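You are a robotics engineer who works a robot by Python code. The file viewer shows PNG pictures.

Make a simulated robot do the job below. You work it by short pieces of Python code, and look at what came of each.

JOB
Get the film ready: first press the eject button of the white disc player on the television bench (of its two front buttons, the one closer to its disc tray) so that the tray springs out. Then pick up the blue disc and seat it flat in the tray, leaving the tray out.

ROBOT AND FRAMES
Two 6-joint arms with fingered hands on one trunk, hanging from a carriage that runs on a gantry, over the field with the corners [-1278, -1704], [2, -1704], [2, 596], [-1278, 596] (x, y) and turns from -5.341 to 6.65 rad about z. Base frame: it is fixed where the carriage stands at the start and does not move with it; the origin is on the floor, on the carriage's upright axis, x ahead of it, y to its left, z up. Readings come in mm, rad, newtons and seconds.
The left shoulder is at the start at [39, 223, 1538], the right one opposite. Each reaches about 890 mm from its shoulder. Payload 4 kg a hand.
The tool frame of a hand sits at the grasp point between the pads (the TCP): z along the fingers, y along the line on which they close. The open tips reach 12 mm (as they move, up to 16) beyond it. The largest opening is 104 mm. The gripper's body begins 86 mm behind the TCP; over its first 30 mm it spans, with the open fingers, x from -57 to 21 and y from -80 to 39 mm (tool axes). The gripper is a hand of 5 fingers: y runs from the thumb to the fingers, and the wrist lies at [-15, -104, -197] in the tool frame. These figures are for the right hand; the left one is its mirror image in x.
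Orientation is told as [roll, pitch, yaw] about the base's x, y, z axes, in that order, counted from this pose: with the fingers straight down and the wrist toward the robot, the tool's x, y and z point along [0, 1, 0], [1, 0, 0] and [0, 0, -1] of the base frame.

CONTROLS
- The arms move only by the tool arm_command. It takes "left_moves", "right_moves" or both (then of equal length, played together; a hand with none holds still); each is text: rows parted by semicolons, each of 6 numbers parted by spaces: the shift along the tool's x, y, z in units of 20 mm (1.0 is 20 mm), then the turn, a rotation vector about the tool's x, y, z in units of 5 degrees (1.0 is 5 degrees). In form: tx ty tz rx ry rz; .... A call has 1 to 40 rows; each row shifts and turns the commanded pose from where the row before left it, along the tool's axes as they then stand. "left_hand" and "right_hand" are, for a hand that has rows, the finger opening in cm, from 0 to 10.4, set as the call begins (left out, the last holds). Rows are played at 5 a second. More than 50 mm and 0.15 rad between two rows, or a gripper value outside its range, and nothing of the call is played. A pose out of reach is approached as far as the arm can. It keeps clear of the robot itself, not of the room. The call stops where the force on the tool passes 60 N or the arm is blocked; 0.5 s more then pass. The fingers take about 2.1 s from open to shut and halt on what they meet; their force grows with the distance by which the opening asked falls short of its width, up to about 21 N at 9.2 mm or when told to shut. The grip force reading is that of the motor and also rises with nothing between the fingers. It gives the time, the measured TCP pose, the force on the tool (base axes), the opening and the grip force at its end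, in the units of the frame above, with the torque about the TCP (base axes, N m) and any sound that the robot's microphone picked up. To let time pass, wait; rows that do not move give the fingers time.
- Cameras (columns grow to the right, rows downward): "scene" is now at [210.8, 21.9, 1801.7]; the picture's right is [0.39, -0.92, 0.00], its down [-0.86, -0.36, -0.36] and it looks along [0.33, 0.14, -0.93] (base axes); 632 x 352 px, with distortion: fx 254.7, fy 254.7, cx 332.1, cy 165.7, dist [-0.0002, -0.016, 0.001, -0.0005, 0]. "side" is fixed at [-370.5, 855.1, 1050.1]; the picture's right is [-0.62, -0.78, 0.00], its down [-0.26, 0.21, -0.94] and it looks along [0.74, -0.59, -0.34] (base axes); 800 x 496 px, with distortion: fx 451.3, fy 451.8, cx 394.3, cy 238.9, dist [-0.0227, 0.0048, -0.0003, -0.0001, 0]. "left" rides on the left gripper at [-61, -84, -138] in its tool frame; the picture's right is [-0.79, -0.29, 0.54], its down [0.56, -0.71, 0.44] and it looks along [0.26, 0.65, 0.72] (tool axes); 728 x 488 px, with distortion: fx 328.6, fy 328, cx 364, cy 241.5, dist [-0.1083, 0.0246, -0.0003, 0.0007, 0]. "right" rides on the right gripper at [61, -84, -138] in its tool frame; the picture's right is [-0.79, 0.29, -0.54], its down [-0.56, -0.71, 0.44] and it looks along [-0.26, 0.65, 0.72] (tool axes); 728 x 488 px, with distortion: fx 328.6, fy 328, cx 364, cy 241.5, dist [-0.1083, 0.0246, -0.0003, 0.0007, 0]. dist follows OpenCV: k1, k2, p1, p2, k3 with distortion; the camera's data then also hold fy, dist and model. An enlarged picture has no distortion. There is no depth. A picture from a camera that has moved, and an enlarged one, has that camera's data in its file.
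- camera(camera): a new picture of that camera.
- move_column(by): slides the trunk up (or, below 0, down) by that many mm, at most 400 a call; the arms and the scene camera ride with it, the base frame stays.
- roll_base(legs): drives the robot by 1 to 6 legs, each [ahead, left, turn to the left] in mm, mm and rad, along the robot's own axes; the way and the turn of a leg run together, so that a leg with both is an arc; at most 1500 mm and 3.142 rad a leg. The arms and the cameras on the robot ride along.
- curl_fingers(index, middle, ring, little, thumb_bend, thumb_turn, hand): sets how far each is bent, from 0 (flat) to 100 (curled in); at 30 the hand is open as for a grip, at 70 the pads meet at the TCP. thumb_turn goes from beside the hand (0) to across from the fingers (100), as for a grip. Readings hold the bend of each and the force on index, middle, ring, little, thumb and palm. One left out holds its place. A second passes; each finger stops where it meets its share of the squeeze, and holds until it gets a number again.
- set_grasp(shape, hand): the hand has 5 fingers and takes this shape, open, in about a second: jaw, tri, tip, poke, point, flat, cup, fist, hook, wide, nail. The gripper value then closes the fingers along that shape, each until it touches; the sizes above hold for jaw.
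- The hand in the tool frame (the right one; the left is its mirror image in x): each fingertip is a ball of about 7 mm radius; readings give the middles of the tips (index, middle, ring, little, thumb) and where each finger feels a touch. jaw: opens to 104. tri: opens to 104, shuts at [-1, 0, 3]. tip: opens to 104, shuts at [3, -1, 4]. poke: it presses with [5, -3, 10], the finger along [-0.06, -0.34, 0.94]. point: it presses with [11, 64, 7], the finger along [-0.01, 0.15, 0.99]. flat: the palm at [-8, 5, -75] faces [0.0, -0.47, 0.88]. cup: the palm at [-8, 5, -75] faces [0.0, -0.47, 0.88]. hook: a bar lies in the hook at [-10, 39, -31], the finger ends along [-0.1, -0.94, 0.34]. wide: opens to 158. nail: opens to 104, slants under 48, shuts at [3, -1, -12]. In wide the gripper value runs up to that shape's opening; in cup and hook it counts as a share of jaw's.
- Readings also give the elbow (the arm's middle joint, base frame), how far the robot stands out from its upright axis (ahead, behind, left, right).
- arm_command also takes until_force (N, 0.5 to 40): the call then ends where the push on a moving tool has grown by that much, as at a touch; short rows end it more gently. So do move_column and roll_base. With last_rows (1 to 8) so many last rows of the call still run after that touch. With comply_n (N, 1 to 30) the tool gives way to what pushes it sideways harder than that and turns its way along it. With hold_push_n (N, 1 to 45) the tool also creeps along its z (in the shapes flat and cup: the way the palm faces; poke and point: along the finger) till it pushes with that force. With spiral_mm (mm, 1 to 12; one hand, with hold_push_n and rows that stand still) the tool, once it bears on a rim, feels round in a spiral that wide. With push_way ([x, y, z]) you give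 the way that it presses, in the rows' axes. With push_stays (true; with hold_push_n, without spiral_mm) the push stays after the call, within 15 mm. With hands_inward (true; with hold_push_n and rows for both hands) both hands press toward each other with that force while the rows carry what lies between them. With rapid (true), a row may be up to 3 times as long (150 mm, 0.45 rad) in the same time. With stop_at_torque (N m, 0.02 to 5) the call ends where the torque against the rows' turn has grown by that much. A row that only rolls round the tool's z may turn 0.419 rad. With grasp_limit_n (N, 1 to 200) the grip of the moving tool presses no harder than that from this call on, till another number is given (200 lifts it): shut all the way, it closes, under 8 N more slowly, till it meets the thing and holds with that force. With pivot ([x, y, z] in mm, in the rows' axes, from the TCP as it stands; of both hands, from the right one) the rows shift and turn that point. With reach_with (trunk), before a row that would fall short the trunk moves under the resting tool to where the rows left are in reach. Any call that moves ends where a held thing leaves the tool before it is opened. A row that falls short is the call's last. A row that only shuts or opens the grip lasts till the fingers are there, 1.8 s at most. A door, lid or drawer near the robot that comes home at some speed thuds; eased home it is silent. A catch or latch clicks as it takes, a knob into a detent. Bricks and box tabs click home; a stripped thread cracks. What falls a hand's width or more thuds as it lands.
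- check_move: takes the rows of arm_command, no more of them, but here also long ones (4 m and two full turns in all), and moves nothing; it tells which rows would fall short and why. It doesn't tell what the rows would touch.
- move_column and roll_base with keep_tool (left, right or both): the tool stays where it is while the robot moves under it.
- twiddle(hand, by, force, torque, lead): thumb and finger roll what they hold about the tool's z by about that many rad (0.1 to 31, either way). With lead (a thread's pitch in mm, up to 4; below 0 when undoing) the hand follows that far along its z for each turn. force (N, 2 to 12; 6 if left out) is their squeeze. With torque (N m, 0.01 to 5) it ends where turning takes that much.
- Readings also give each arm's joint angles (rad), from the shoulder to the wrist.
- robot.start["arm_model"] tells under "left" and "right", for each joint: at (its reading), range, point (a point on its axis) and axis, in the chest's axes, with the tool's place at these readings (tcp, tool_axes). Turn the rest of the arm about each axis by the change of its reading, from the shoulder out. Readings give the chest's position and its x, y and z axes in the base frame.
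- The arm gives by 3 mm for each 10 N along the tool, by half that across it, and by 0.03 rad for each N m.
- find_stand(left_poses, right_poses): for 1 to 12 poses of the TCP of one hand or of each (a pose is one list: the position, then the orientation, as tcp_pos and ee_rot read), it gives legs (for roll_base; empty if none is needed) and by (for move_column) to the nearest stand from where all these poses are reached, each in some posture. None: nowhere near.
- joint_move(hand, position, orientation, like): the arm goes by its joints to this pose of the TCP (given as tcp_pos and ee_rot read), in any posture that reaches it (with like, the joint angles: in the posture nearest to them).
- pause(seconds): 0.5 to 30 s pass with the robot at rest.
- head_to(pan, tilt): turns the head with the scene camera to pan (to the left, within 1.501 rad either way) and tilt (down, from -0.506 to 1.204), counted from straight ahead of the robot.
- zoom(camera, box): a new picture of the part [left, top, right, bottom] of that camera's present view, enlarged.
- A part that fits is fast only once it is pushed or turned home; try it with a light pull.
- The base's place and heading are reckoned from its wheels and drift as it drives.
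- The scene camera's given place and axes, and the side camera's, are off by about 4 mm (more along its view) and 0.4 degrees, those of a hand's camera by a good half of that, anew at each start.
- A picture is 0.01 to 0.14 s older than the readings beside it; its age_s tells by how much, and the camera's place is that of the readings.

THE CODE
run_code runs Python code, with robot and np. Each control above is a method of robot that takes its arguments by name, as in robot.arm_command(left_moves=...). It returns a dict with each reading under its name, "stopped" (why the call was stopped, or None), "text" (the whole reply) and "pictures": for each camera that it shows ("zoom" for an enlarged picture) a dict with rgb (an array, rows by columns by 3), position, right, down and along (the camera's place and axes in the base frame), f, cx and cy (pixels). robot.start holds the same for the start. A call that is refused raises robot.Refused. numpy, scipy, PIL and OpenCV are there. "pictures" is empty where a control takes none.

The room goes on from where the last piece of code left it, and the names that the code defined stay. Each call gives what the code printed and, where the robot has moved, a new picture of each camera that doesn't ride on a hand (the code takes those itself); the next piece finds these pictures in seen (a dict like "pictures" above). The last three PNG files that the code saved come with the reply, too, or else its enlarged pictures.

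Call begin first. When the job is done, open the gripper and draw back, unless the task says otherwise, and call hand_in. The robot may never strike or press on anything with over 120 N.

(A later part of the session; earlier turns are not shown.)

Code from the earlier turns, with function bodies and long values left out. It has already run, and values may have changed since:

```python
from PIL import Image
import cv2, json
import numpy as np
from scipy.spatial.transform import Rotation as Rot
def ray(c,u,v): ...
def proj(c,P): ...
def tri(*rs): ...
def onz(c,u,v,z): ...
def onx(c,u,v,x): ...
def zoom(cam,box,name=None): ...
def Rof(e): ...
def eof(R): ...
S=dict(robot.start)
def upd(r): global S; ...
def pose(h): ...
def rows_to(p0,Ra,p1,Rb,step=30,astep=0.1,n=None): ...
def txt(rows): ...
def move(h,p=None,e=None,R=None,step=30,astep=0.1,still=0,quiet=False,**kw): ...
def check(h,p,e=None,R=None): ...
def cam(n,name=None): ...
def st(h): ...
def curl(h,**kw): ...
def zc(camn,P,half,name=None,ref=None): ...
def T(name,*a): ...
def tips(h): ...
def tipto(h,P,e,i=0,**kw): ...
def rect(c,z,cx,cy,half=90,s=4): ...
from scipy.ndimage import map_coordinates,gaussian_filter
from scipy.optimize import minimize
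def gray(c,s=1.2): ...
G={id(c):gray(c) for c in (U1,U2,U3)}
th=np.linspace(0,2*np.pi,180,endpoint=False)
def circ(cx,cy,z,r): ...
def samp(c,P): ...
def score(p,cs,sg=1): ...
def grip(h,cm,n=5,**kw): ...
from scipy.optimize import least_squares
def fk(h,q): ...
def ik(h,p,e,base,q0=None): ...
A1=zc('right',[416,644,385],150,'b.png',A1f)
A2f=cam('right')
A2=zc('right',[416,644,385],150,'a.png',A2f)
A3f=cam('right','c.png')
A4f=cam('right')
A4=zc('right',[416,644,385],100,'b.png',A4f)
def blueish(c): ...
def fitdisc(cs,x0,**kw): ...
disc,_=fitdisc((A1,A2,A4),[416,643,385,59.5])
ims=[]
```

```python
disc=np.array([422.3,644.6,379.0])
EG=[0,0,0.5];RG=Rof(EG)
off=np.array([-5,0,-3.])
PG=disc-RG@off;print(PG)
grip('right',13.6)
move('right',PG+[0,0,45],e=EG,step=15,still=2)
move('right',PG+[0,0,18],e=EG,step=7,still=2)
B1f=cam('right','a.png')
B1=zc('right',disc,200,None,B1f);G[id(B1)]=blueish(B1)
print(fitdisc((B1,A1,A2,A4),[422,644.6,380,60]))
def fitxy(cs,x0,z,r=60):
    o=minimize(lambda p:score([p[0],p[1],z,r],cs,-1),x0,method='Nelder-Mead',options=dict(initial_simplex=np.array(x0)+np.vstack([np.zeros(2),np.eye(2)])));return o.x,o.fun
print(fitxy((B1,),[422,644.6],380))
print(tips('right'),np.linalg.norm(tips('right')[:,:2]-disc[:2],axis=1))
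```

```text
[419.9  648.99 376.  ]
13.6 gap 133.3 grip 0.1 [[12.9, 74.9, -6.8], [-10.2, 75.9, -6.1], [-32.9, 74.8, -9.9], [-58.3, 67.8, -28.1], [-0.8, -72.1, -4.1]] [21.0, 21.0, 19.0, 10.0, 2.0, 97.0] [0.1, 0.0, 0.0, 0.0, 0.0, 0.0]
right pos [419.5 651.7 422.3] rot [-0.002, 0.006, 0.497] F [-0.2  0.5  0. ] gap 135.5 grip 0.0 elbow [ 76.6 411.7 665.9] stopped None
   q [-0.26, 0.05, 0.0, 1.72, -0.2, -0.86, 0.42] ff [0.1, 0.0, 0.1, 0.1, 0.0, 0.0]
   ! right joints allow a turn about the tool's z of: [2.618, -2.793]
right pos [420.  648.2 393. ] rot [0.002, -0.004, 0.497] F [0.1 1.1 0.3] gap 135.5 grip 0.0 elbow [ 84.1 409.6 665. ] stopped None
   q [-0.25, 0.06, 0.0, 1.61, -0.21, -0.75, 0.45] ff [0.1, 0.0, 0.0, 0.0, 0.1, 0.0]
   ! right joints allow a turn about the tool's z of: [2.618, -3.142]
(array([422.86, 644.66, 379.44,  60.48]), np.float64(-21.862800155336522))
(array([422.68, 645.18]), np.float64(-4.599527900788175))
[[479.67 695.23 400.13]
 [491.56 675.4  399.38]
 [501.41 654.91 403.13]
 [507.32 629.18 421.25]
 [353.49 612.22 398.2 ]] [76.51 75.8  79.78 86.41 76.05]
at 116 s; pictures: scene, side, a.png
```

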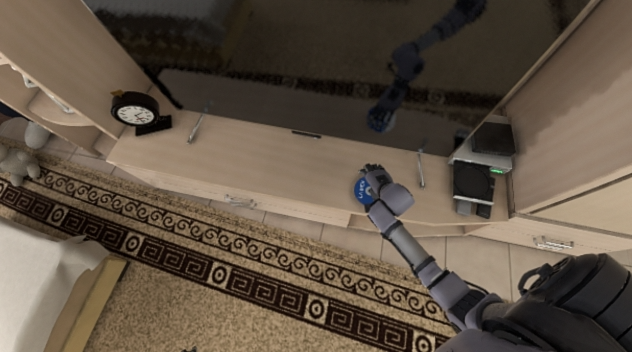

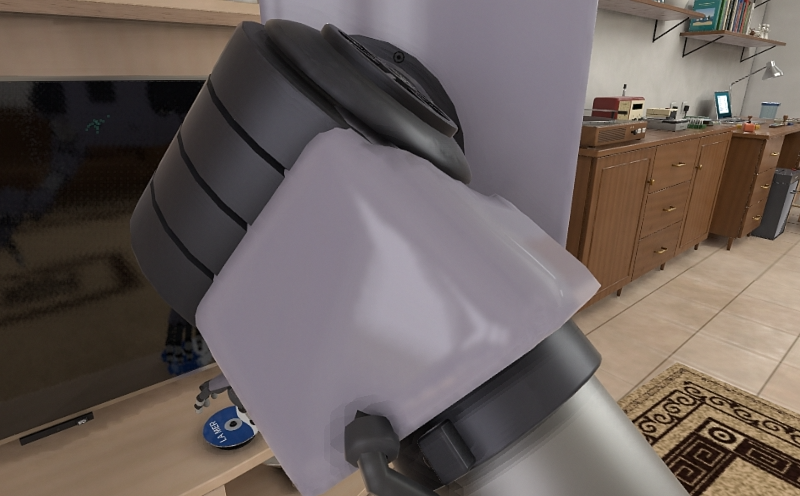

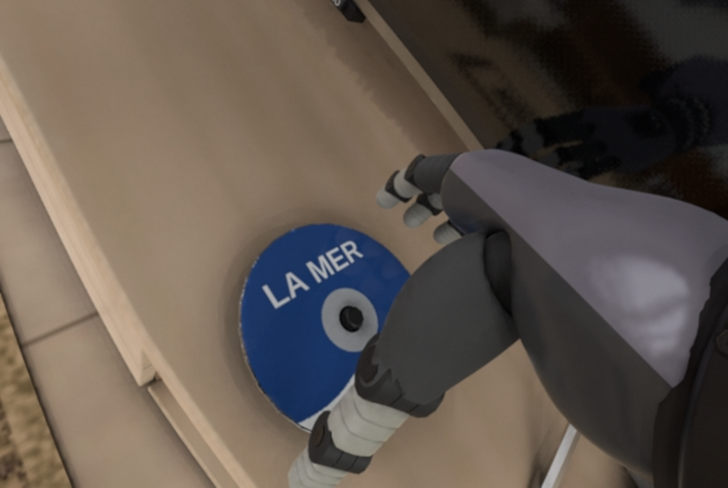

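```python
disc=np.array([422.6,644.9,379.0]);PG=disc-RG@off
move('right',PG,e=EG,step=4,still=2,until_force=3)
grip('right',12.8)
st('right')
print(tips('right'),np.linalg.norm(tips('right')[:,:2]-disc[:2],axis=1))
B2f=cam('right','a.png');B2=zoom('right',[300,150,480,270],'b.png')
zoom('side',[180,385,290,460],'c.png')
```

```text
right pos [419.9 648.8 375.5] rot [0.003, -0.003, 0.506] F [ 0.9  0.  -0.7] gap 135.5 grip 0.1 elbow [ 87.  415.6 664.6] stopped None
   q [-0.23, 0.05, 0.0, 1.54, -0.22, -0.7, 0.45] ff [0.0, 0.0, 0.1, 0.0, 0.1, 0.0]
   ! right joints allow a turn about the tool's z of: [2.618, -3.142]
12.8 gap 128.7 grip 0.0 [[11.8, 69.9, -4.4], [-9.8, 71.4, -2.7], [-31.6, 71.6, -6.9], [-56.8, 64.6, -26.3], [-0.2, -71.7, -3.7]] [24.0, 23.0, 22.0, 15.0, 0.0, 97.0] [0.1, 0.0, 0.0, 0.1, 0.1, 0.0]
right pos [419.9 648.8 375.5] rot [0.003, -0.003, 0.506] F [ 0.7 -0.9  0.4] gap 128.7 grip 0.0 elbow [ 87.  415.6 664.6] stopped None
   q [-0.23, 0.05, 0.0, 1.54, -0.22, -0.7, 0.45] ff [0.1, 0.0, 0.0, 0.1, 0.1, 0.0]
   ! right joints allow a turn about the tool's z of: [2.618, -3.142]
[[475.32 692.98 380.15]
 [487.1  674.82 378.38]
 [497.84 655.84 382.52]
 [503.9  630.32 401.82]
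 [357.28 613.86 378.98]] [71.35 71.1  76.03 82.6  72.32]
at 120 s; pictures: scene, side, a.png, b.png, c.png
```

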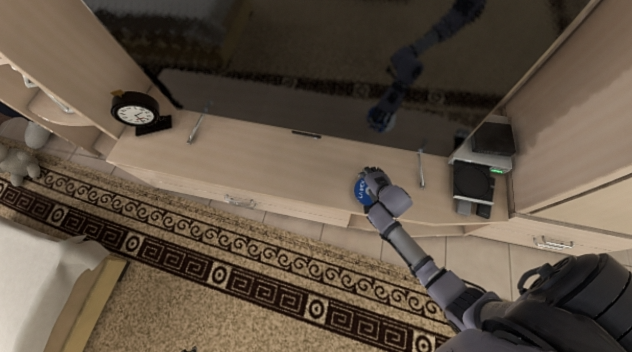

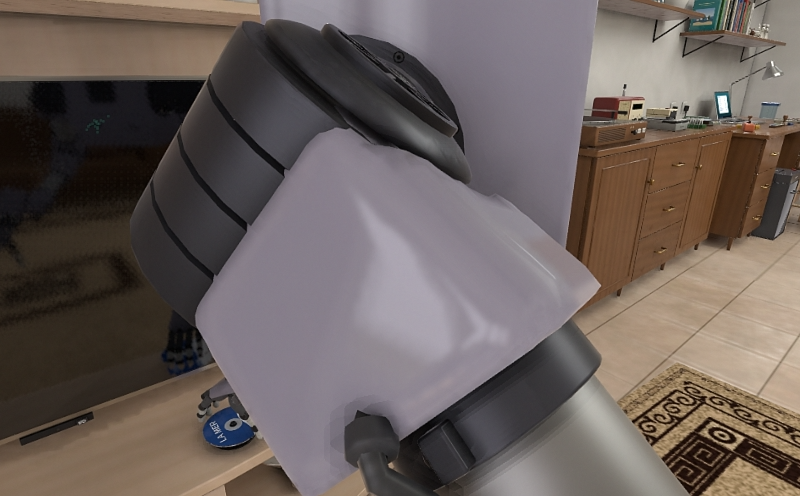

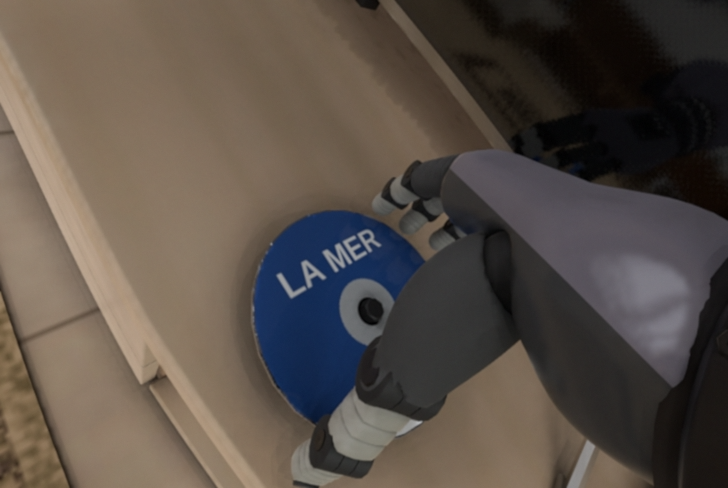

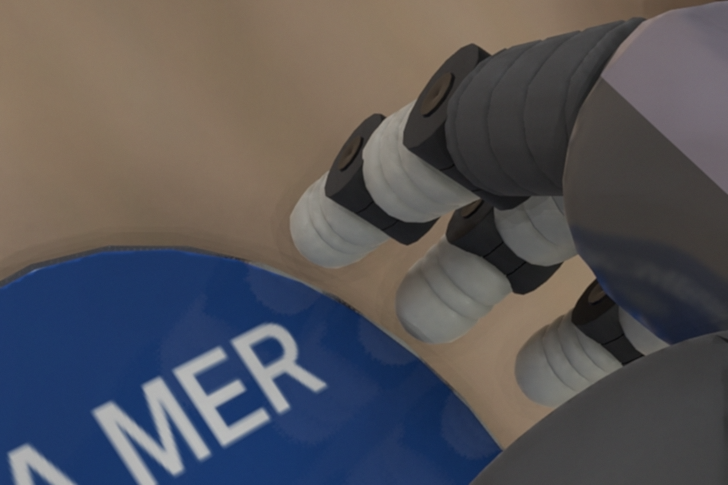

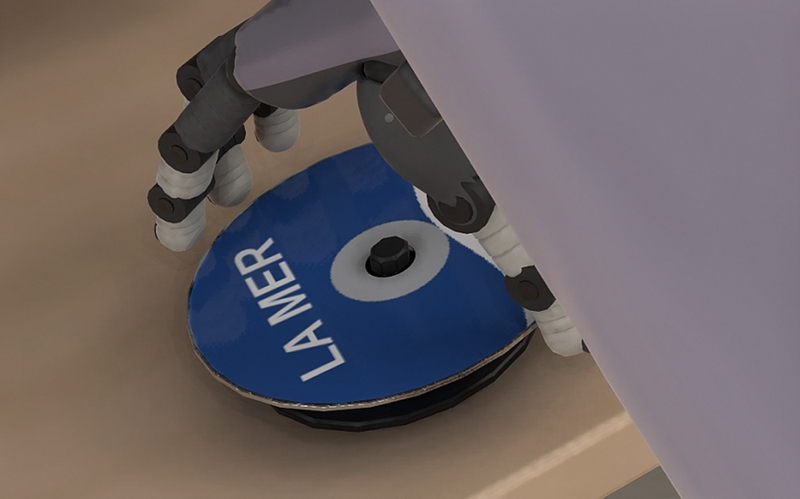

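```python
Sz=zoom('side',[180,385,290,460])
def overlay(c,name,pts,circles=(),shift=(0,0),balls=()):
    im=c['rgb'].copy()
    for P in circles:
        for u,v in proj(c,P)+shift: cv2.circle(im,(int(round(u)),int(round(v))),1,(255,0,0),-1)
    for P in pts:
        u,v=proj(c,P)[0]+shift;r_=7*c['f']/np.dot(np.array(P)-c['position'],c['along'])
        cv2.circle(im,(int(round(u)),int(round(v))),int(round(r_)),(0,255,0),1)
    Image.fromarray(im).save(name)
sh=np.array([390,261])-proj(Sz,[disc[0],disc[1],380])[0];print(sh)
overlay(Sz,'a.png',tips('right'),[circ(disc[0],disc[1],380,60)],sh)
overlay(B2,'b.png',tips('right'),[circ(disc[0],disc[1],380,60)])
```

```text
[-15.95  18.61]
at 120 s; pictures: a.png, b.png
```

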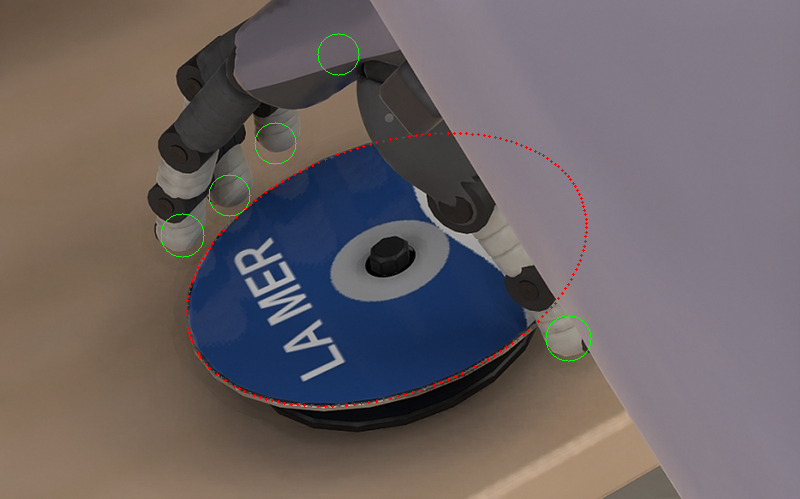

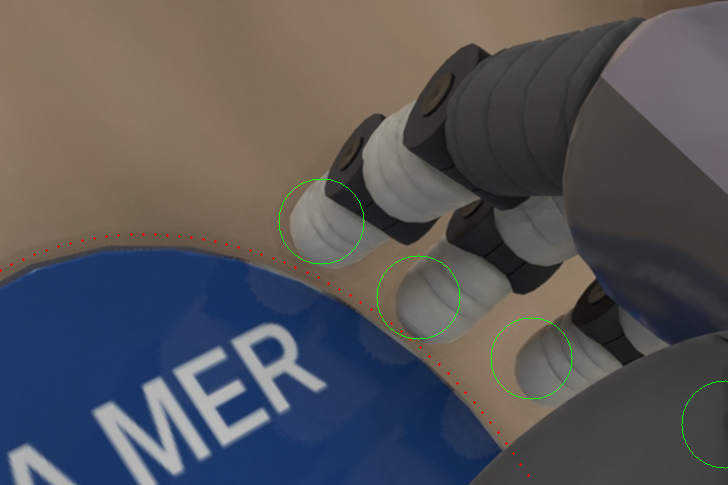

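```python
r=upd(robot.arm_command(right_moves=txt([[0,0,0.1,0,0,0],[0]*6])));st('right')
r=grip('right',10.5,n=8,grasp_limit_n=5);st('right');print(r['text'])
print(tips('right'),np.linalg.norm(tips('right')[:,:2]-disc[:2],axis=1))
B3f=cam('right','a.png');B3=zoom('right',[300,150,480,270],'b.png')
zoom('side',[180,385,290,460],'c.png')
```

```text
right pos [419.6 649.2 372.7] rot [0.003, -0.003, 0.506] F [-0.2  0.6  0.2] gap 128.7 grip 0.0 elbow [ 87.  415.6 664.6] stopped None
   q [-0.23, 0.05, 0.0, 1.53, -0.22, -0.69, 0.45] ff [0.0, 0.0, 0.1, 0.0, 0.0, 0.0]
   ! right joints allow a turn about the tool's z of: [2.618, -3.142]
10.5 gap 110.7 grip 5.3 [[11.5, 62.9, 1.1], [-9.5, 62.2, 3.1], [-31.0, 57.9, 0.7], [-53.9, 52.2, -16.8], [-0.4, -66.1, -2.0]] [27.0, 28.0, 31.0, 34.0, 14.0, 97.0] [4.6, 2.2, 1.0, 0.0, 7.6, 0.0]
right pos [419.8 648.8 374.4] rot [0.003, -0.003, 0.506] F [ 0.  -0.1  2.6] gap 110.7 grip 5.3 elbow [ 87.  415.6 664.6] stopped None
   q [-0.23, 0.05, 0.0, 1.53, -0.22, -0.69, 0.45] ff [4.6, 2.2, 1.0, 0.0, 7.6, 0.0]
   ! right joints allow a turn about the tool's z of: [2.618, -3.142]
t: 122.6
left_tcp_pos: [-187.3, 999.3, 488.5]
left_ee_rot: [-0.001, -0.001, 0.803]
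left_force: [-0.3, 0.1, 0.8]
left_mean force: [-0.11, -0.12, -0.11]
left_torque: [-0.02, -0.03, -0.03]
left_finger_gap: 103.8
left_grasp_force: 0.1
left_shape: jaw
left_bend: [30.0, 30.0, 30.0, 30.0, 30.0, 98.0]
left_finger forces: [0.1, 0.0, 0.0, 0.1, 0.1, 0.0]
left_fingertips: [[-11.2, 58.0, 3.3], [9.8, 58.1, 4.5], [30.7, 59.0, -0.3], [55.6, 55.2, -17.8], [-0.3, -59.3, 1.8]]
left_joint angles: [-0.918, 0.539, 0.0, 2.178, 0.005, -0.613, 0.534]
left_elbow: [-488.2, 741.8, 803.7]
right_tcp_pos: [419.8, 648.8, 374.4]
right_ee_rot: [0.003, -0.003, 0.506]
right_force: [0.0, -0.1, 2.6]
right_mean force: [-0.12, -0.04, 1.24]
right_torque: [0.03, 0.03, 0.0]
right_finger_gap: 110.7
right_grasp_force: 5.3
right_shape: wide
right_bend: [27.0, 28.0, 31.0, 34.0, 14.0, 97.0]
right_finger forces: [4.6, 2.2, 1.0, 0.0, 7.6, 0.0]
right_fingertips: [[11.5, 62.9, 1.1], [-9.5, 62.2, 3.1], [-31.0, 57.9, 0.7], [-53.9, 52.2, -16.8], [-0.4, -66.1, -2.0]]
right_touch: [[10.1, 56.9, -2.6], [-10.5, 57.8, -0.9], [-29.4, 52.6, -2.1], -, [-0.4, -59.9, -5.2]]
right_joint angles: [-0.23, 0.054, 0.0, 1.532, -0.22, -0.691, 0.454]
right_elbow: [87.0, 415.6, 664.6]
right joints allow a turn about the tool's z of: [2.618, -3.142]
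trunk travel left (down, up): [-182.0, 618.0]
robot x, y, heading: [-81.1, 587.3, 0.806]
stands out: [465.0, 253.0, 473.0, 396.0]
chest position: [-80.6, 590.2, 1007.5]
chest axes: [[0.6943, 0.7196, 0.0001], [-0.7196, 0.6943, 0.0], [-0.0001, -0.0001, 1.0]]
head pan, tilt: [-0.599, 1.15]
[[469.25 689.35 373.52]
 [478.81 670.65 371.46]
 [485.47 649.75 373.78]
 [491.56 626.89 391.19]
 [362.17 616.4  376.2 ]] [64.43 61.83 63.06 71.28 66.81]
at 123 s; pictures: scene, side, a.png, b.png, c.png
```

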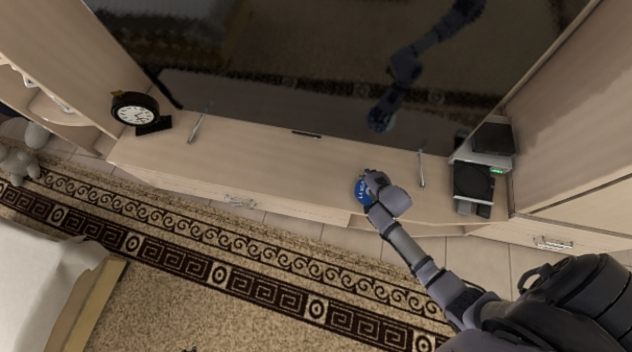

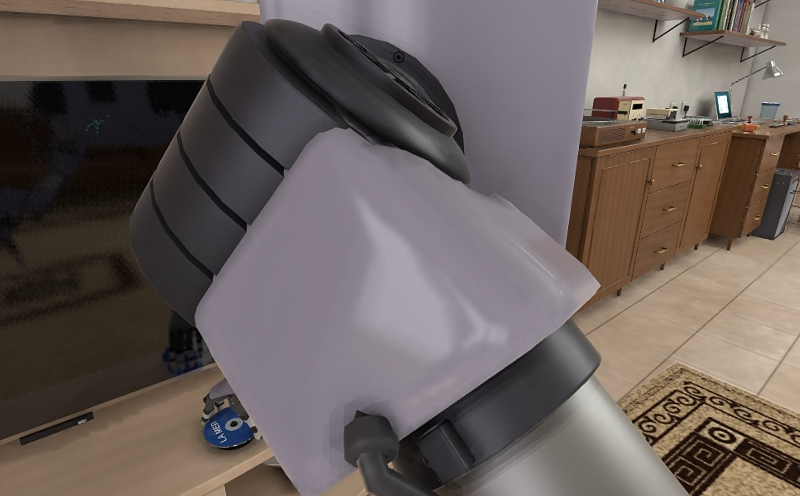

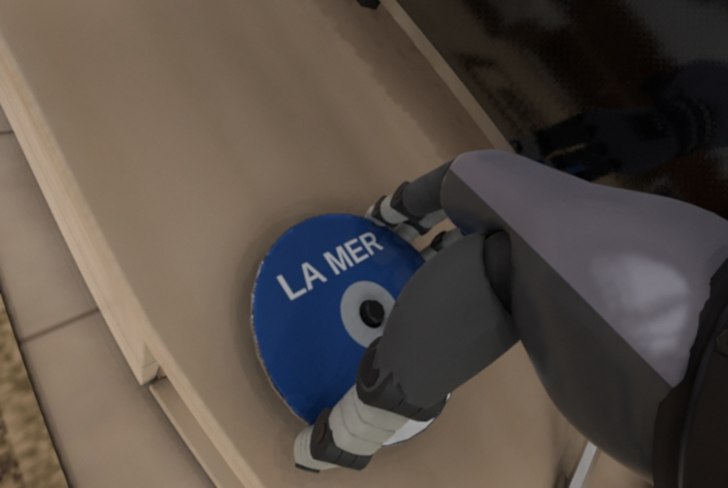

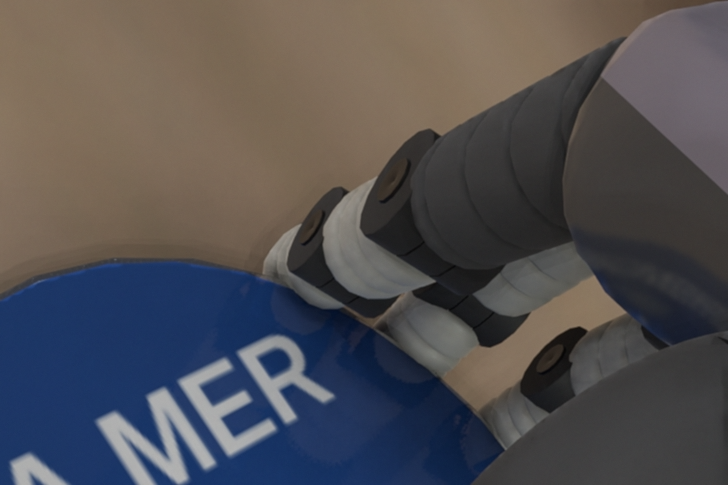

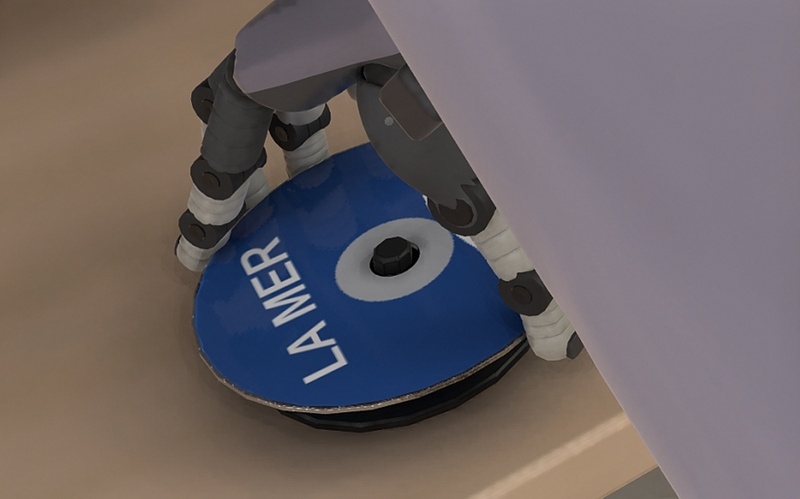

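```python
def info(h='right'):
    for l in S['text'].split('\n'):
        if l.startswith((h+'_touch',h+'_fingertips',h+'_mean force')): print('   ',l)
r=upd(robot.arm_command(right_moves=txt([[0,0,-0.1,0,0,0]]*8+[[0]*6]*3)));st('right');info()
zoom('side',[180,375,290,460],'a.png')
B4f=cam('right','b.png')
```

```text
right pos [419.5 650.3 389.7] rot [0.003, -0.003, 0.506] F [-0.3 -0.7 -0.8] gap 111.6 grip 4.9 elbow [ 80.6 413.2 665.8] stopped None
   q [-0.24, 0.06, 0.0, 1.59, -0.21, -0.74, 0.44] ff [0.9, 4.4, 1.6, 0.1, 5.2, 0.0]
   ! right joints allow a turn about the tool's z of: [2.618, -3.142]
    right_mean force: [-0.56, 0.61, 0.09]
    right_fingertips: [[10.2, 58.9, 3.0], [-10.2, 63.9, 2.1], [-31.2, 57.1, 0.9], [-53.9, 52.2, -16.8], [-0.1, -63.9, -0.5]]
    right_touch: [[8.8, 57.8, 7.3], [-8.7, 59.8, -0.5], [-30.2, 53.6, -15.7], -, [0.0, -58.2, -3.5]]
at 125 s; pictures: scene, side, a.png, b.png
```

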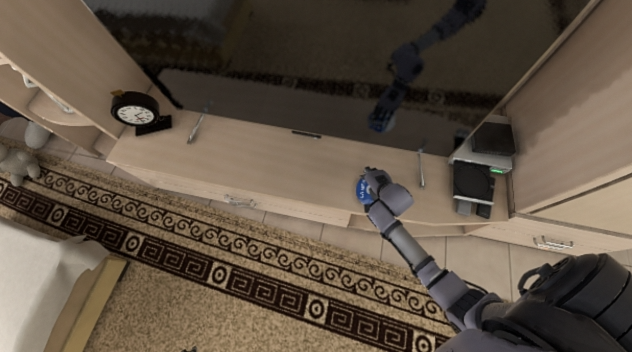

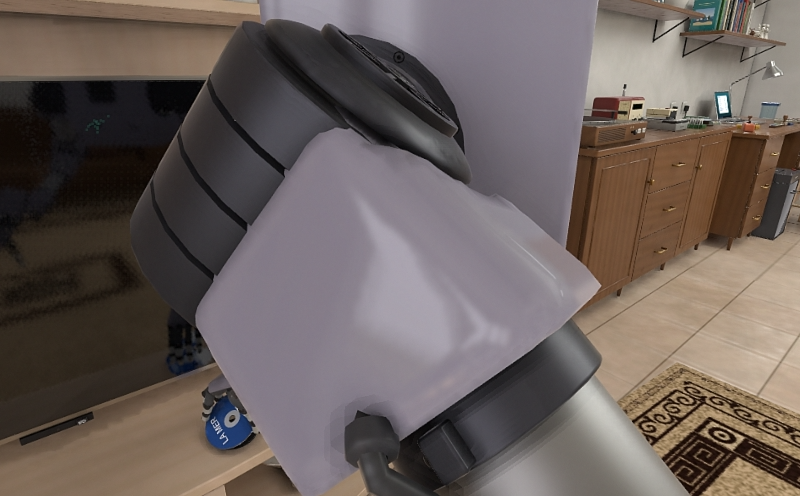

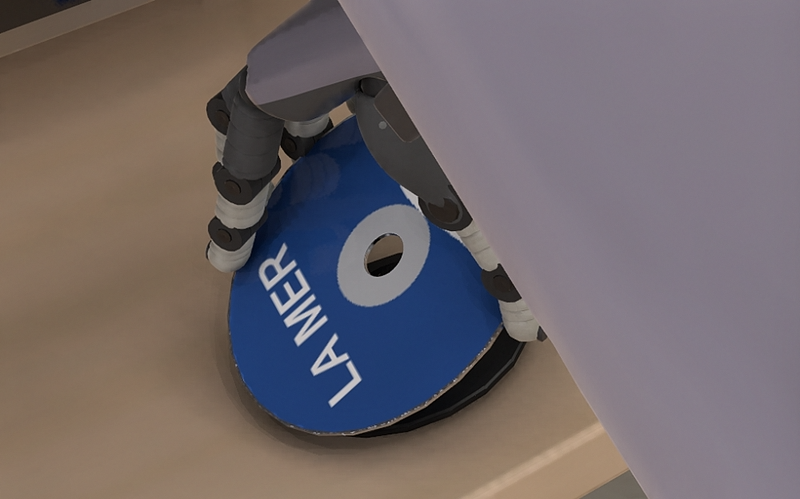

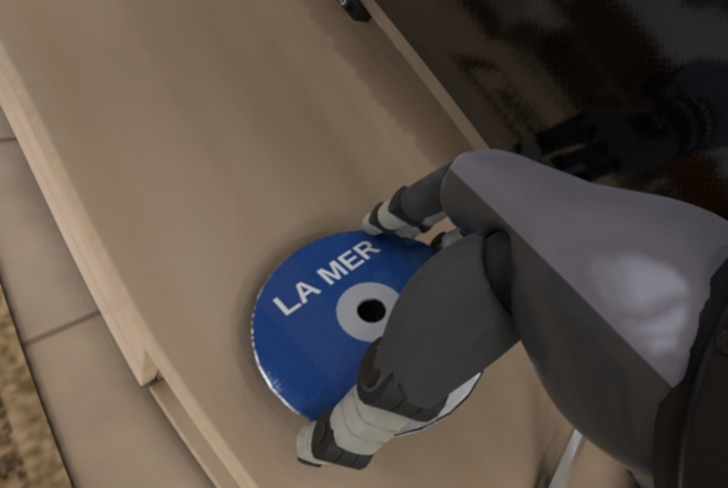

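```python
r=upd(robot.pause(seconds=1));st('right');info()
C1=zoom('right',[220,200,520,460],'a.png');Sz2=zoom('side',[180,375,290,460])
print({a:b for a,b in C1.items() if a!='rgb'})
def edgepts(c,thr=0.12):
    im=gaussian_filter(c['rgb'].astype(float),(0.7,0.7,0));m=((im[...,2]-im[...,0])/(im.sum(2)+30)>thr).astype(np.uint8)
    cs,_=cv2.findContours(m,cv2.RETR_EXTERNAL,cv2.CHAIN_APPROX_NONE);k=max(cs,key=len)[:,0,:]
    return k.astype(float)
def circ3(p,r=60):
    Rr=Rot.from_rotvec([p[3],p[4],0]).as_matrix()
    return np.array(p[:3])+np.stack([r*np.cos(th),r*np.sin(th),0*th],1)@Rr.T
def res_pose(p,views,r=59.8):
    Rr=Rot.from_rotvec([p[3],p[4],0]).as_matrix();n=Rr[:,2];out=[]
    for o,D in views:
        t=((np.array(p[:3])-o)@n)/(D@n);P=o+D*t[:,None]
        out.append(np.linalg.norm(P-np.array(p[:3]),axis=1)-r)
    return np.concatenate(out)
def rays(c,uv,shift=(0,0)):
    uv=np.array(uv,float)-shift
    D=np.outer((uv[:,0]-c['cx'])/c['f'],c['right'])+np.outer((uv[:,1]-c['cy'])/c['f'],c['down'])+c['along']
    return np.array(c['position'],float),D
def fitpose(views,x0):
    x=np.array(x0,float)
    for fs in (3,1,0.4):
        s=least_squares(res_pose,x,args=(views,),loss='cauchy',f_scale=fs,x_scale=[1,1,1,.02,.02]);x=s.x
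    rr=res_pose(x,views)
    return x,float((np.abs(rr)<0.7).mean())
shS=sh*Sz2['f']/Sz['f']
v=[rays(C1,edgepts(C1)[::3]),rays(Sz2,edgepts(Sz2)[::3],shS)]
x,q=fitpose(v,[422,645,393,-0.45,-0.25]);print(x,q,np.degrees(np.hypot(x[3],x[4])))
cc=circ3(x);print('lowest',cc[cc[:,2].argmin()])
overlay(C1,'a.png',tips('right'),[cc]);overlay(Sz2,'b.png',tips('right'),[cc],shS)
```

```text
right pos [419.5 650.2 389.7] rot [0.003, -0.003, 0.506] F [ 0.5 -0.2 -0.3] gap 111.6 grip 5.0 elbow [ 80.6 413.2 665.8] stopped None
   q [-0.24, 0.06, 0.0, 1.59, -0.21, -0.74, 0.44] ff [0.9, 4.3, 1.5, 0.0, 5.2, 0.0]
    right_mean force: [0.36, -0.09, -0.12]
    right_fingertips: [[10.2, 58.9, 3.0], [-10.2, 63.9, 2.1], [-31.2, 57.1, 0.9], [-53.9, 52.2, -16.8], [-0.1, -63.9, -0.5]]
    right_touch: [[7.9, 58.0, 7.8], [-9.1, 59.9, 0.0], [-29.7, 52.7, -15.7], -, [-0.7, -57.7, -4.4]]
{'position': array([317.3, 660.5, 526.6]), 'right': array([ 0.63, -0.55,  0.54]), 'down': array([-0.35, -0.83, -0.44]), 'along': array([ 0.69,  0.09, -0.72]), 'f': 574.3, 'cx': 352.8, 'cy': 74.4, 'age_s': 0.027}
[423.81 644.64 394.5   -0.54  -0.21] 0.4090247452692867 33.191680534383615
lowest [406.76 691.87 361.66]
at 126 s; pictures: scene, side, a.png, b.png
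```

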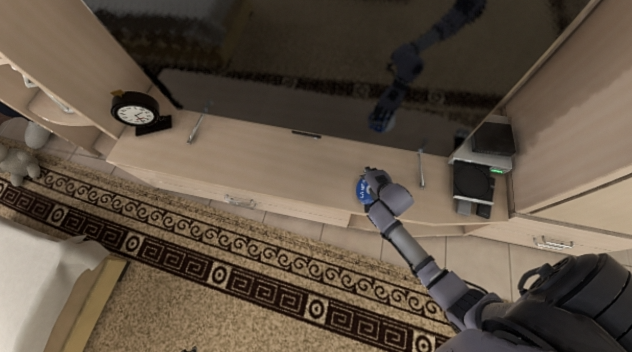

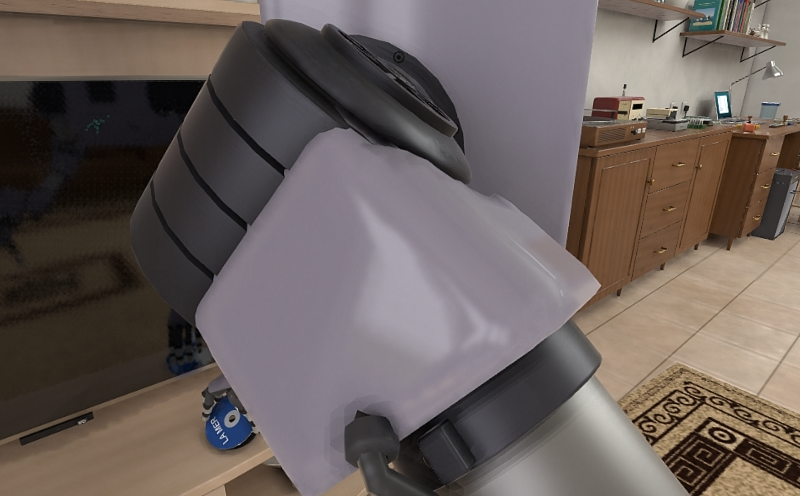

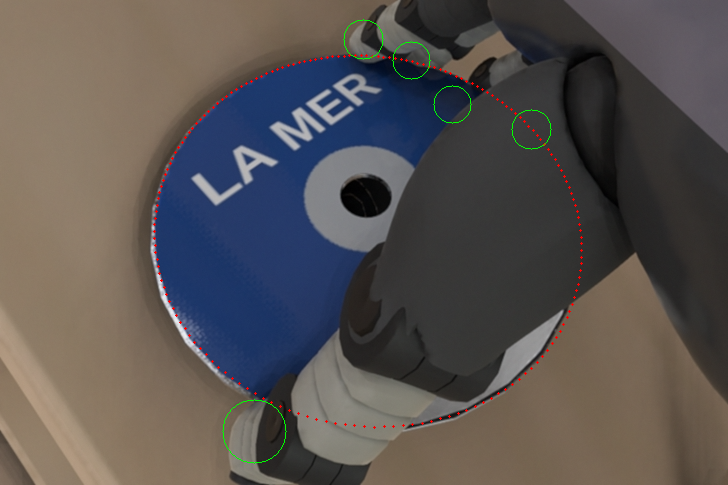

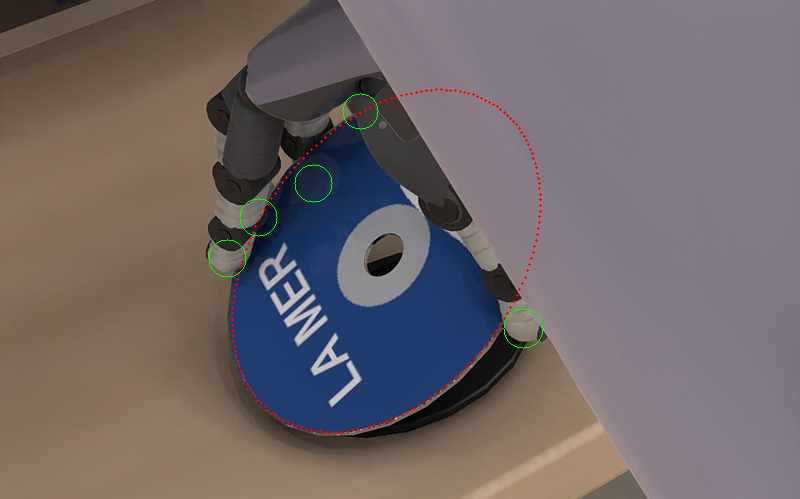

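```python
def measure(x0,side=True,save=True,box=[220,200,520,460]):
    C=zoom('right',box);v=[rays(C,edgepts(C)[::3])]
    if side:
        Sx=zoom('side',[180,375,290,460]);v.append(rays(Sx,edgepts(Sx)[::3],shS))
    x,q=fitpose(v,x0);cc=circ3(x);p,R=pose('right');n=Rot.from_rotvec([x[3],x[4],0]).as_matrix()[:,2]
    print('disc',x,'q',round(q,2),'tilt',round(np.degrees(np.hypot(x[3],x[4])),1),'low',cc[cc[:,2].argmin()],'| in tool',R.T@(x[:3]-p),R.T@n,'rel tilt',round(np.degrees(np.arccos(-(R.T@n)[2])),1))
    if save:
        overlay(C,'a.png',tips('right'),[cc])
        if side: overlay(Sx,'b.png',tips('right'),[cc],shS)
    return x
x=measure(x,save=False)
r=upd(robot.arm_command(right_moves=txt([[0,0,0,0,0.3,0]]*4+[[0]*6]*2),pivot=[-7,0,-4]));st('right');info()
x=measure(x)
```

```text
disc [423.82 644.68 394.47  -0.54  -0.21] q 0.41 tilt 33.2 low [406.78 691.89 361.59] | in tool [-6.91  1.12 -4.79] [ 0.55  0.08 -0.83] rel tilt 33.4
right pos [420.3 650.5 389.5] rot [0.105, 0.003, 0.507] F [-0.2  0.  -0.2] gap 111.6 grip 5.1 elbow [ 93.6 398.9 667.3] stopped None
   q [-0.26, 0.11, 0.0, 1.62, -0.04, -0.73, 0.42] ff [0.9, 4.4, 1.6, 0.1, 5.2, 0.0]
   ! right joints allow a turn about the tool's z of: [2.793, -3.142]
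    right_mean force: [-0.18, 0.16, -0.54]
    right_fingertips: [[10.2, 58.9, 3.0], [-10.2, 63.9, 2.1], [-31.2, 57.1, 0.9], [-53.9, 52.2, -16.8], [-0.1, -63.9, -0.5]]
    right_touch: [[8.0, 58.1, 7.7], [-9.3, 60.0, -0.9], [-30.0, 53.2, -15.9], -, [-0.2, -58.2, -3.9]]
disc [422.31 644.2  396.05  -0.46  -0.15] q 0.39 tilt 27.9 low [405.96 694.63 367.96] | in tool [-5.76 -1.32 -7.19] [ 0.55  0.08 -0.83] rel tilt 33.8
at 127 s; pictures: scene, side, a.png, b.png
```

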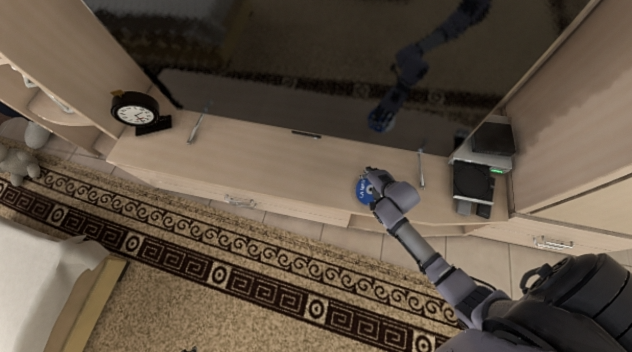

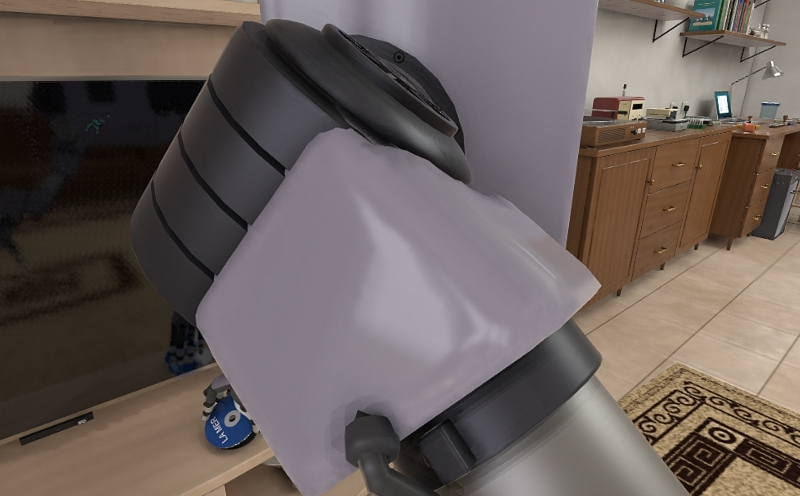

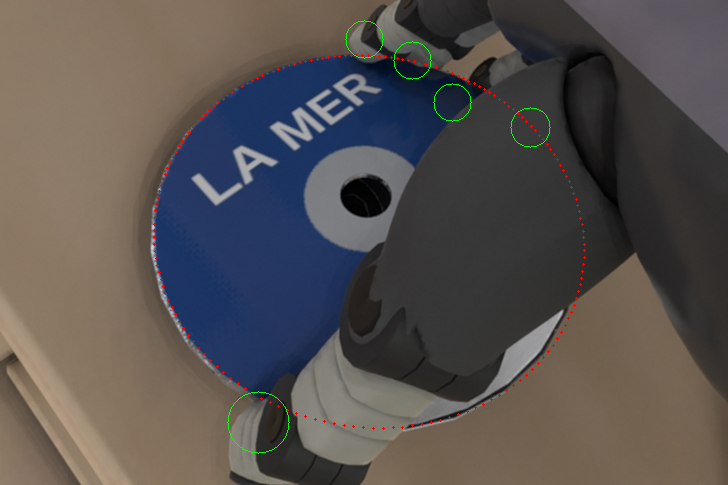

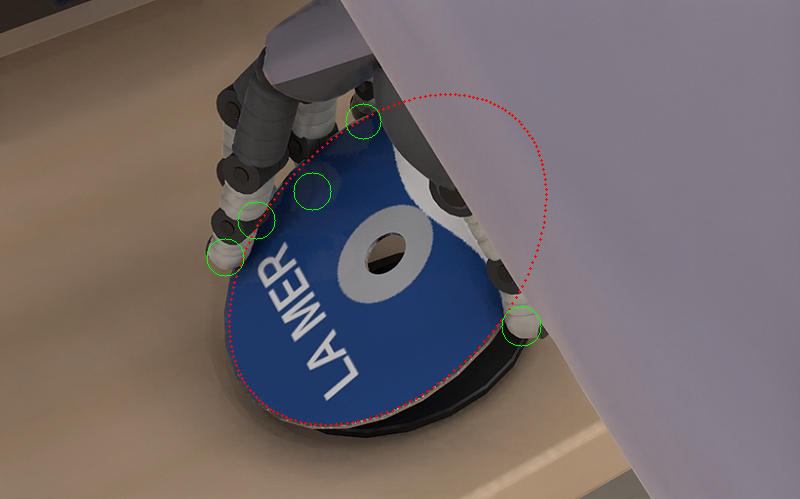

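```python
Ca=zoom('right',[220,200,520,460])
r=upd(robot.pause(seconds=20));st('right');info()
Cb=zoom('right',[220,200,520,460])
def shiftof(a,b,box):
    l,t,r_,b_=box
    A=a['rgb'][t:b_,l:r_].astype(np.float32).mean(2);B=b['rgb'][t:b_,l:r_].astype(np.float32).mean(2)
    return np.round(cv2.phaseCorrelate(A,B,cv2.createHanningWindow(A.shape[::-1],cv2.CV_32F))[0],2)
print('text shift px',shiftof(Ca,Cb,[180,70,390,220]),'vs first',shiftof(C1,Cb,[180,70,390,220]))
Image.fromarray(np.hstack([Ca['rgb'],Cb['rgb']])).save('a.png')
```

```text
right pos [420.5 650.7 389.6] rot [0.105, 0.003, 0.507] F [-0.6 -0.5  1.3] gap 111.5 grip 5.4 elbow [ 93.6 398.9 667.3] stopped None
   q [-0.26, 0.11, 0.0, 1.62, -0.04, -0.73, 0.42] ff [0.7, 4.4, 1.4, 0.1, 5.3, 0.0]
    right_mean force: [0.01, -0.01, -0.19]
    right_fingertips: [[10.2, 58.9, 3.0], [-10.2, 63.9, 2.1], [-31.2, 55.9, 0.6], [-53.9, 52.2, -16.8], [0.0, -64.3, -1.5]]
    right_touch: [[7.7, 57.6, 8.5], [-9.5, 60.2, -1.4], [-28.8, 52.8, -16.2], -, [0.1, -58.7, -4.0]]
text shift px [-1.31  0.49] vs first [-1.26  0.48]
at 147 s; pictures: scene, side, a.png
```

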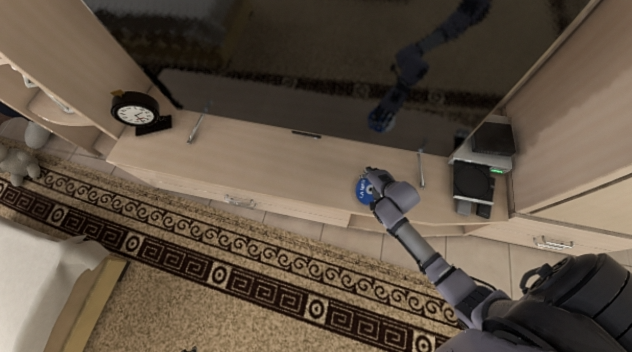

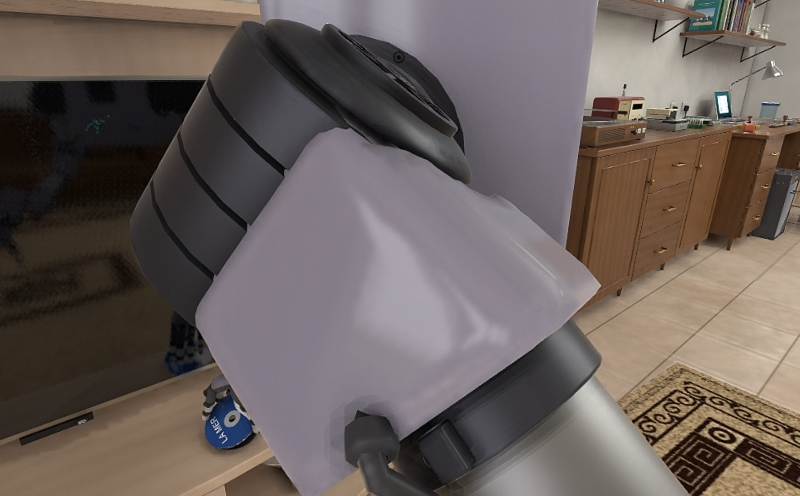

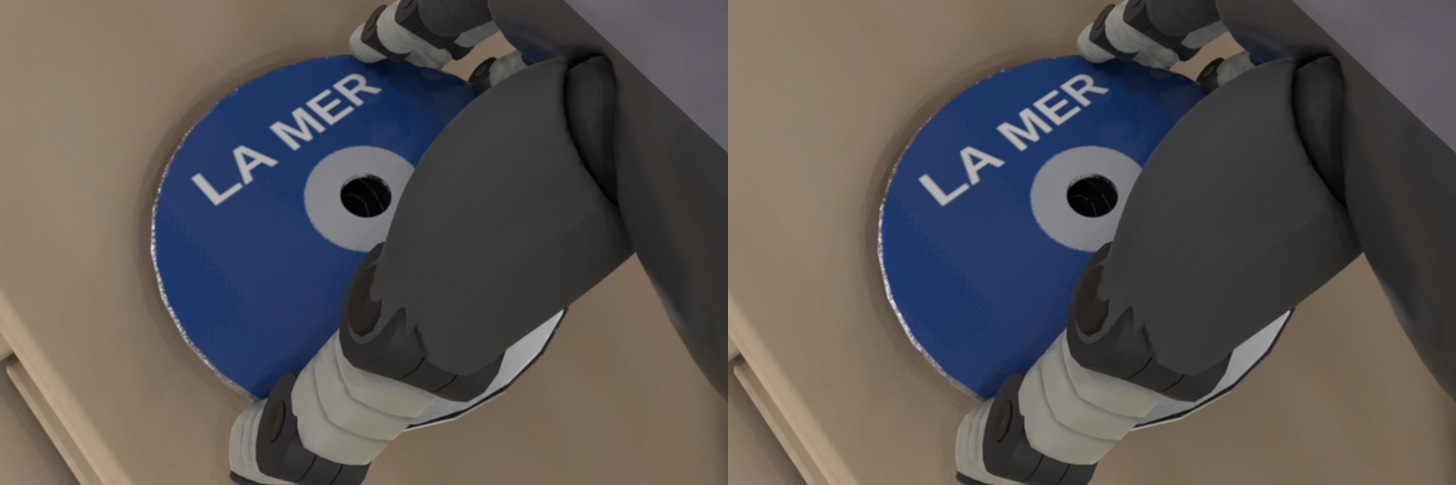

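```python
p,R=pose('right')
move('right',p+[0,0,25],step=4,quiet=True)
move('right',p+[55,0,62],step=8,still=2);info()
Cc=zoom('right',[220,200,520,460],'a.png');print(shiftof(Cb,Cc,[180,70,390,220]))
print(S['robot x, y, heading'],S['chest position'])
for base,P,e in (([-81,588,0.4,1008],[460,425,452],[0.1,0,0.1]),([-81,588,0.4,1008],[470,330,452],[0.1,0,-0.5]),([-40,588,0.2,1008],[470,330,452],[0.1,0,-0.5]),([0,590,0,1008],[470,330,452],[0.1,0,-0.5]),([0,590,0,1008],[534,275,452],[0.1,0,-0.87]),([0,590,0,1008],[534,275,400],[0.1,0,-0.87]),([0,590,0,1008],[534,275,392],[0,0,-0.87])):
    q,er,pts=ik('right',P,e,base);print(base,P,q,er,'elbow',pts[3].round(),'wrist',pts[5].round())
```

```text
right pos [475.2 648.6 451.4] rot [0.105, 0.003, 0.507] F [-0.4  0.9  0.3] gap 113.5 grip 5.0 elbow [145.1 383.4 673.3] stopped None
   q [-0.18, 0.25, 0.0, 1.73, 0.09, -0.91, 0.43] ff [0.4, 4.3, 1.3, 0.1, 5.4, 0.0]
   ! right joints allow a turn about the tool's z of: [2.443, -2.793]
    right_mean force: [0.47, 0.37, -0.02]
    right_fingertips: [[11.6, 59.1, 1.3], [-10.2, 63.9, 2.1], [-31.2, 55.9, 0.6], [-53.9, 52.2, -16.8], [0.0, -64.3, -1.5]]
    right_touch: [[6.8, 58.0, 7.2], [-9.9, 60.4, -1.6], [-28.8, 53.0, -16.8], -, [0.8, -57.8, -3.8]]
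[-0.09 -0.9 ]
[-81.1, 587.3, 0.806] [-80.6, 590.2, 1007.5]
[-81, 588, 0.4, 1008] [460, 425, 452] [-0.17  0.24  0.    1.72  0.08 -0.91  0.42] 0.0 elbow [ 51. 313. 673.] wrist [360. 380. 647.]
[-81, 588, 0.4, 1008] [470, 330, 452] [-0.19  0.33  0.    1.64 -0.2  -1.02  1.14] 0.0 elbow [ 56. 282. 683.] wrist [362. 350. 647.]
[-40, 588, 0.2, 1008] [470, 330, 452] [-0.1   0.09  0.    1.63 -0.31 -1.    0.86] 0.0 elbow [ 47. 346. 664.] wrist [362. 350. 647.]
[0, 590, 0, 1008] [470, 330, 452] [-0.05 -0.12  0.    1.6  -0.39 -0.95  0.62] 0.0 elbow [ 53. 408. 665.] wrist [362. 350. 647.]
[0, 590, 0, 1008] [534, 275, 452] [ 0.18 -0.04  0.    1.3  -0.55 -1.03  1.08] 0.0 elbow [132. 382. 675.] wrist [440. 332. 647.]
[0, 590, 0, 1008] [534, 275, 400] [ 0.21 -0.03  0.    1.07 -0.61 -0.87  1.21] 0.0 elbow [142. 379. 678.] wrist [440. 332. 595.]
[0, 590, 0, 1008] [534, 275, 392] [ 0.27 -0.05  0.    0.97 -0.69 -0.91  1.22] 0.0 elbow [160. 385. 685.] wrist [455. 345. 589.]
at 152 s; pictures: scene, side, a.png
```

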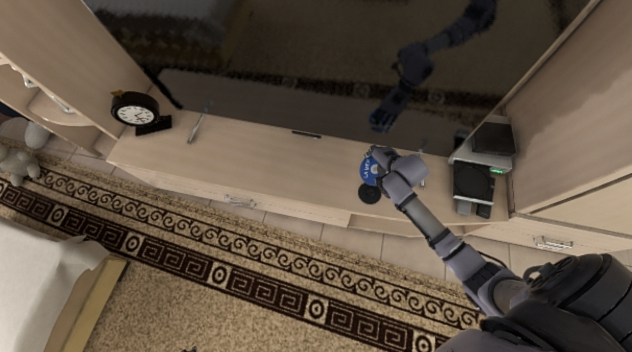

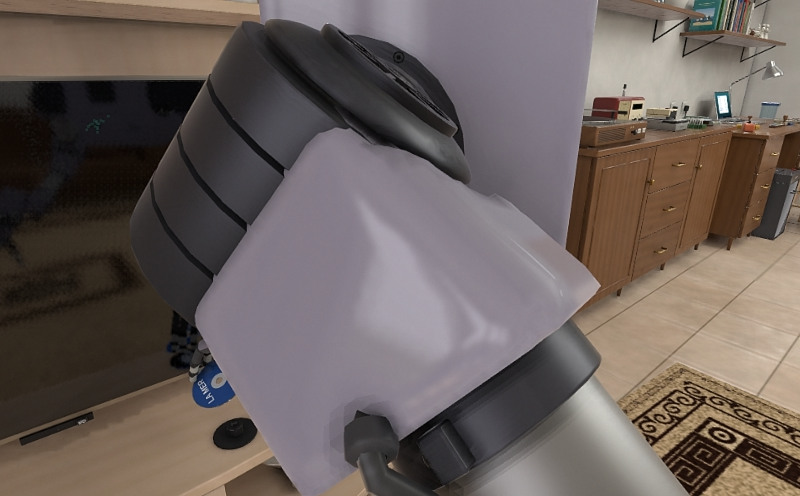

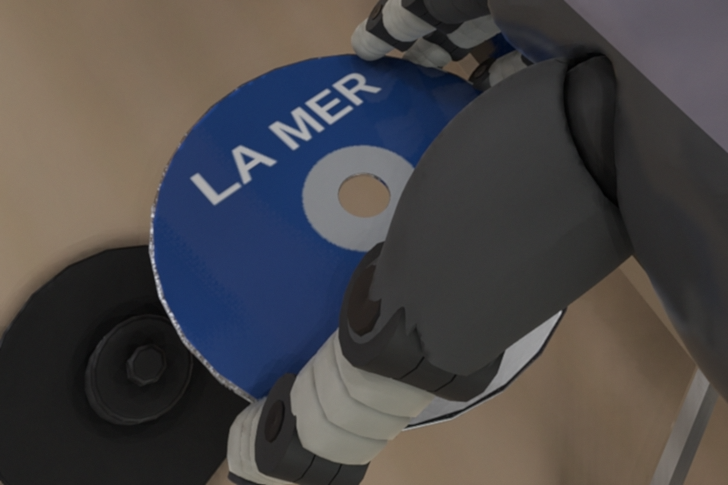

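```python
r=upd(robot.roll_base(legs=[[0,0,-0.4]]));st('right');info()
assert S['right_grasp_force']>3 and not S['stopped']
move('right',[475,315,455],e=[0.1,0,-0.55],step=12,astep=0.06);info()
assert S['right_grasp_force']>3 and not S['stopped']
bx,by,bh=S['robot x, y, heading'];d=np.array([-2-bx,588-by])
r=upd(robot.roll_base(legs=[[float(d[0]*np.cos(bh)+d[1]*np.sin(bh)),float(-d[0]*np.sin(bh)+d[1]*np.cos(bh)),0],[0,0,float(-bh)]],keep_tool='right'));st('right');info();print(S['robot x, y, heading'])
r=upd(robot.head_to(pan=-0.3,tilt=1.1))
Cd=zoom('right',[220,200,520,460]);print(shiftof(Cb,Cd,[180,70,390,220]))
F1=cam('right','a.png')
```

```text
right pos [453.7 427.6 450. ] rot [0.105, 0.004, 0.108] F [-0.6 -0.4 -0.3] gap 110.8 grip 5.8 elbow [ 48.  311.4 674.9] stopped None
   q [-0.18, 0.25, 0.0, 1.73, 0.09, -0.91, 0.43] ff [0.8, 4.5, 1.3, 0.0, 5.7, 0.0]
    right_fingertips: [[11.1, 55.4, 3.8], [-10.2, 63.9, 2.1], [-31.2, 55.9, 0.6], [-53.9, 52.2, -16.8], [0.0, -64.3, -1.5]]
    right_touch: [[6.5, 55.6, 9.5], [-8.9, 59.9, -0.8], [-29.5, 52.9, -17.8], -, [0.2, -57.8, -4.3]]
right pos [474.1 314.7 457.1] rot [0.1, -0.004, -0.555] F [0.4 0.9 0.4] gap 111.6 grip 5.1 elbow [ 61.8 270.7 686.7] stopped None
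   q [-0.2, 0.38, 0.0, 1.64, -0.19, -1.04, 1.21] ff [0.6, 4.4, 1.3, 0.0, 5.2, 0.0]
   ! right joints allow a turn about the tool's z of: [2.269, -3.665]
    right_fingertips: [[11.0, 57.9, 3.0], [-10.2, 63.9, 2.1], [-31.2, 55.9, 0.6], [-53.9, 52.2, -16.8], [0.0, -64.3, -1.5]]
    right_touch: [[6.8, 58.6, 8.2], [-7.9, 59.8, -1.8], [-28.6, 53.9, -16.8], -, [-0.2, -58.5, -4.5]]
right pos [476.7 318.  455.3] rot [0.102, 0.0, -0.554] F [ 0.2  0.5 -0.4] gap 111.6 grip 5.3 elbow [ 62.  398.2 662. ] stopped None
   q [-0.03, -0.08, 0.0, 1.59, -0.39, -0.98, 0.68] ff [0.7, 4.4, 1.2, 0.1, 5.1, 0.0]
    right_fingertips: [[11.0, 57.9, 3.0], [-10.2, 63.9, 2.1], [-31.2, 55.9, 0.6], [-53.9, 52.2, -16.8], [0.3, -63.8, -0.8]]
    right_touch: [[6.5, 58.4, 8.6], [-9.4, 59.7, -1.2], [-30.4, 52.8, -17.1], -, [-0.2, -58.3, -4.2]]
[-0.9, 593.3, 0.005]
[0.05 0.57]
at 164 s; pictures: scene, side, a.png
```

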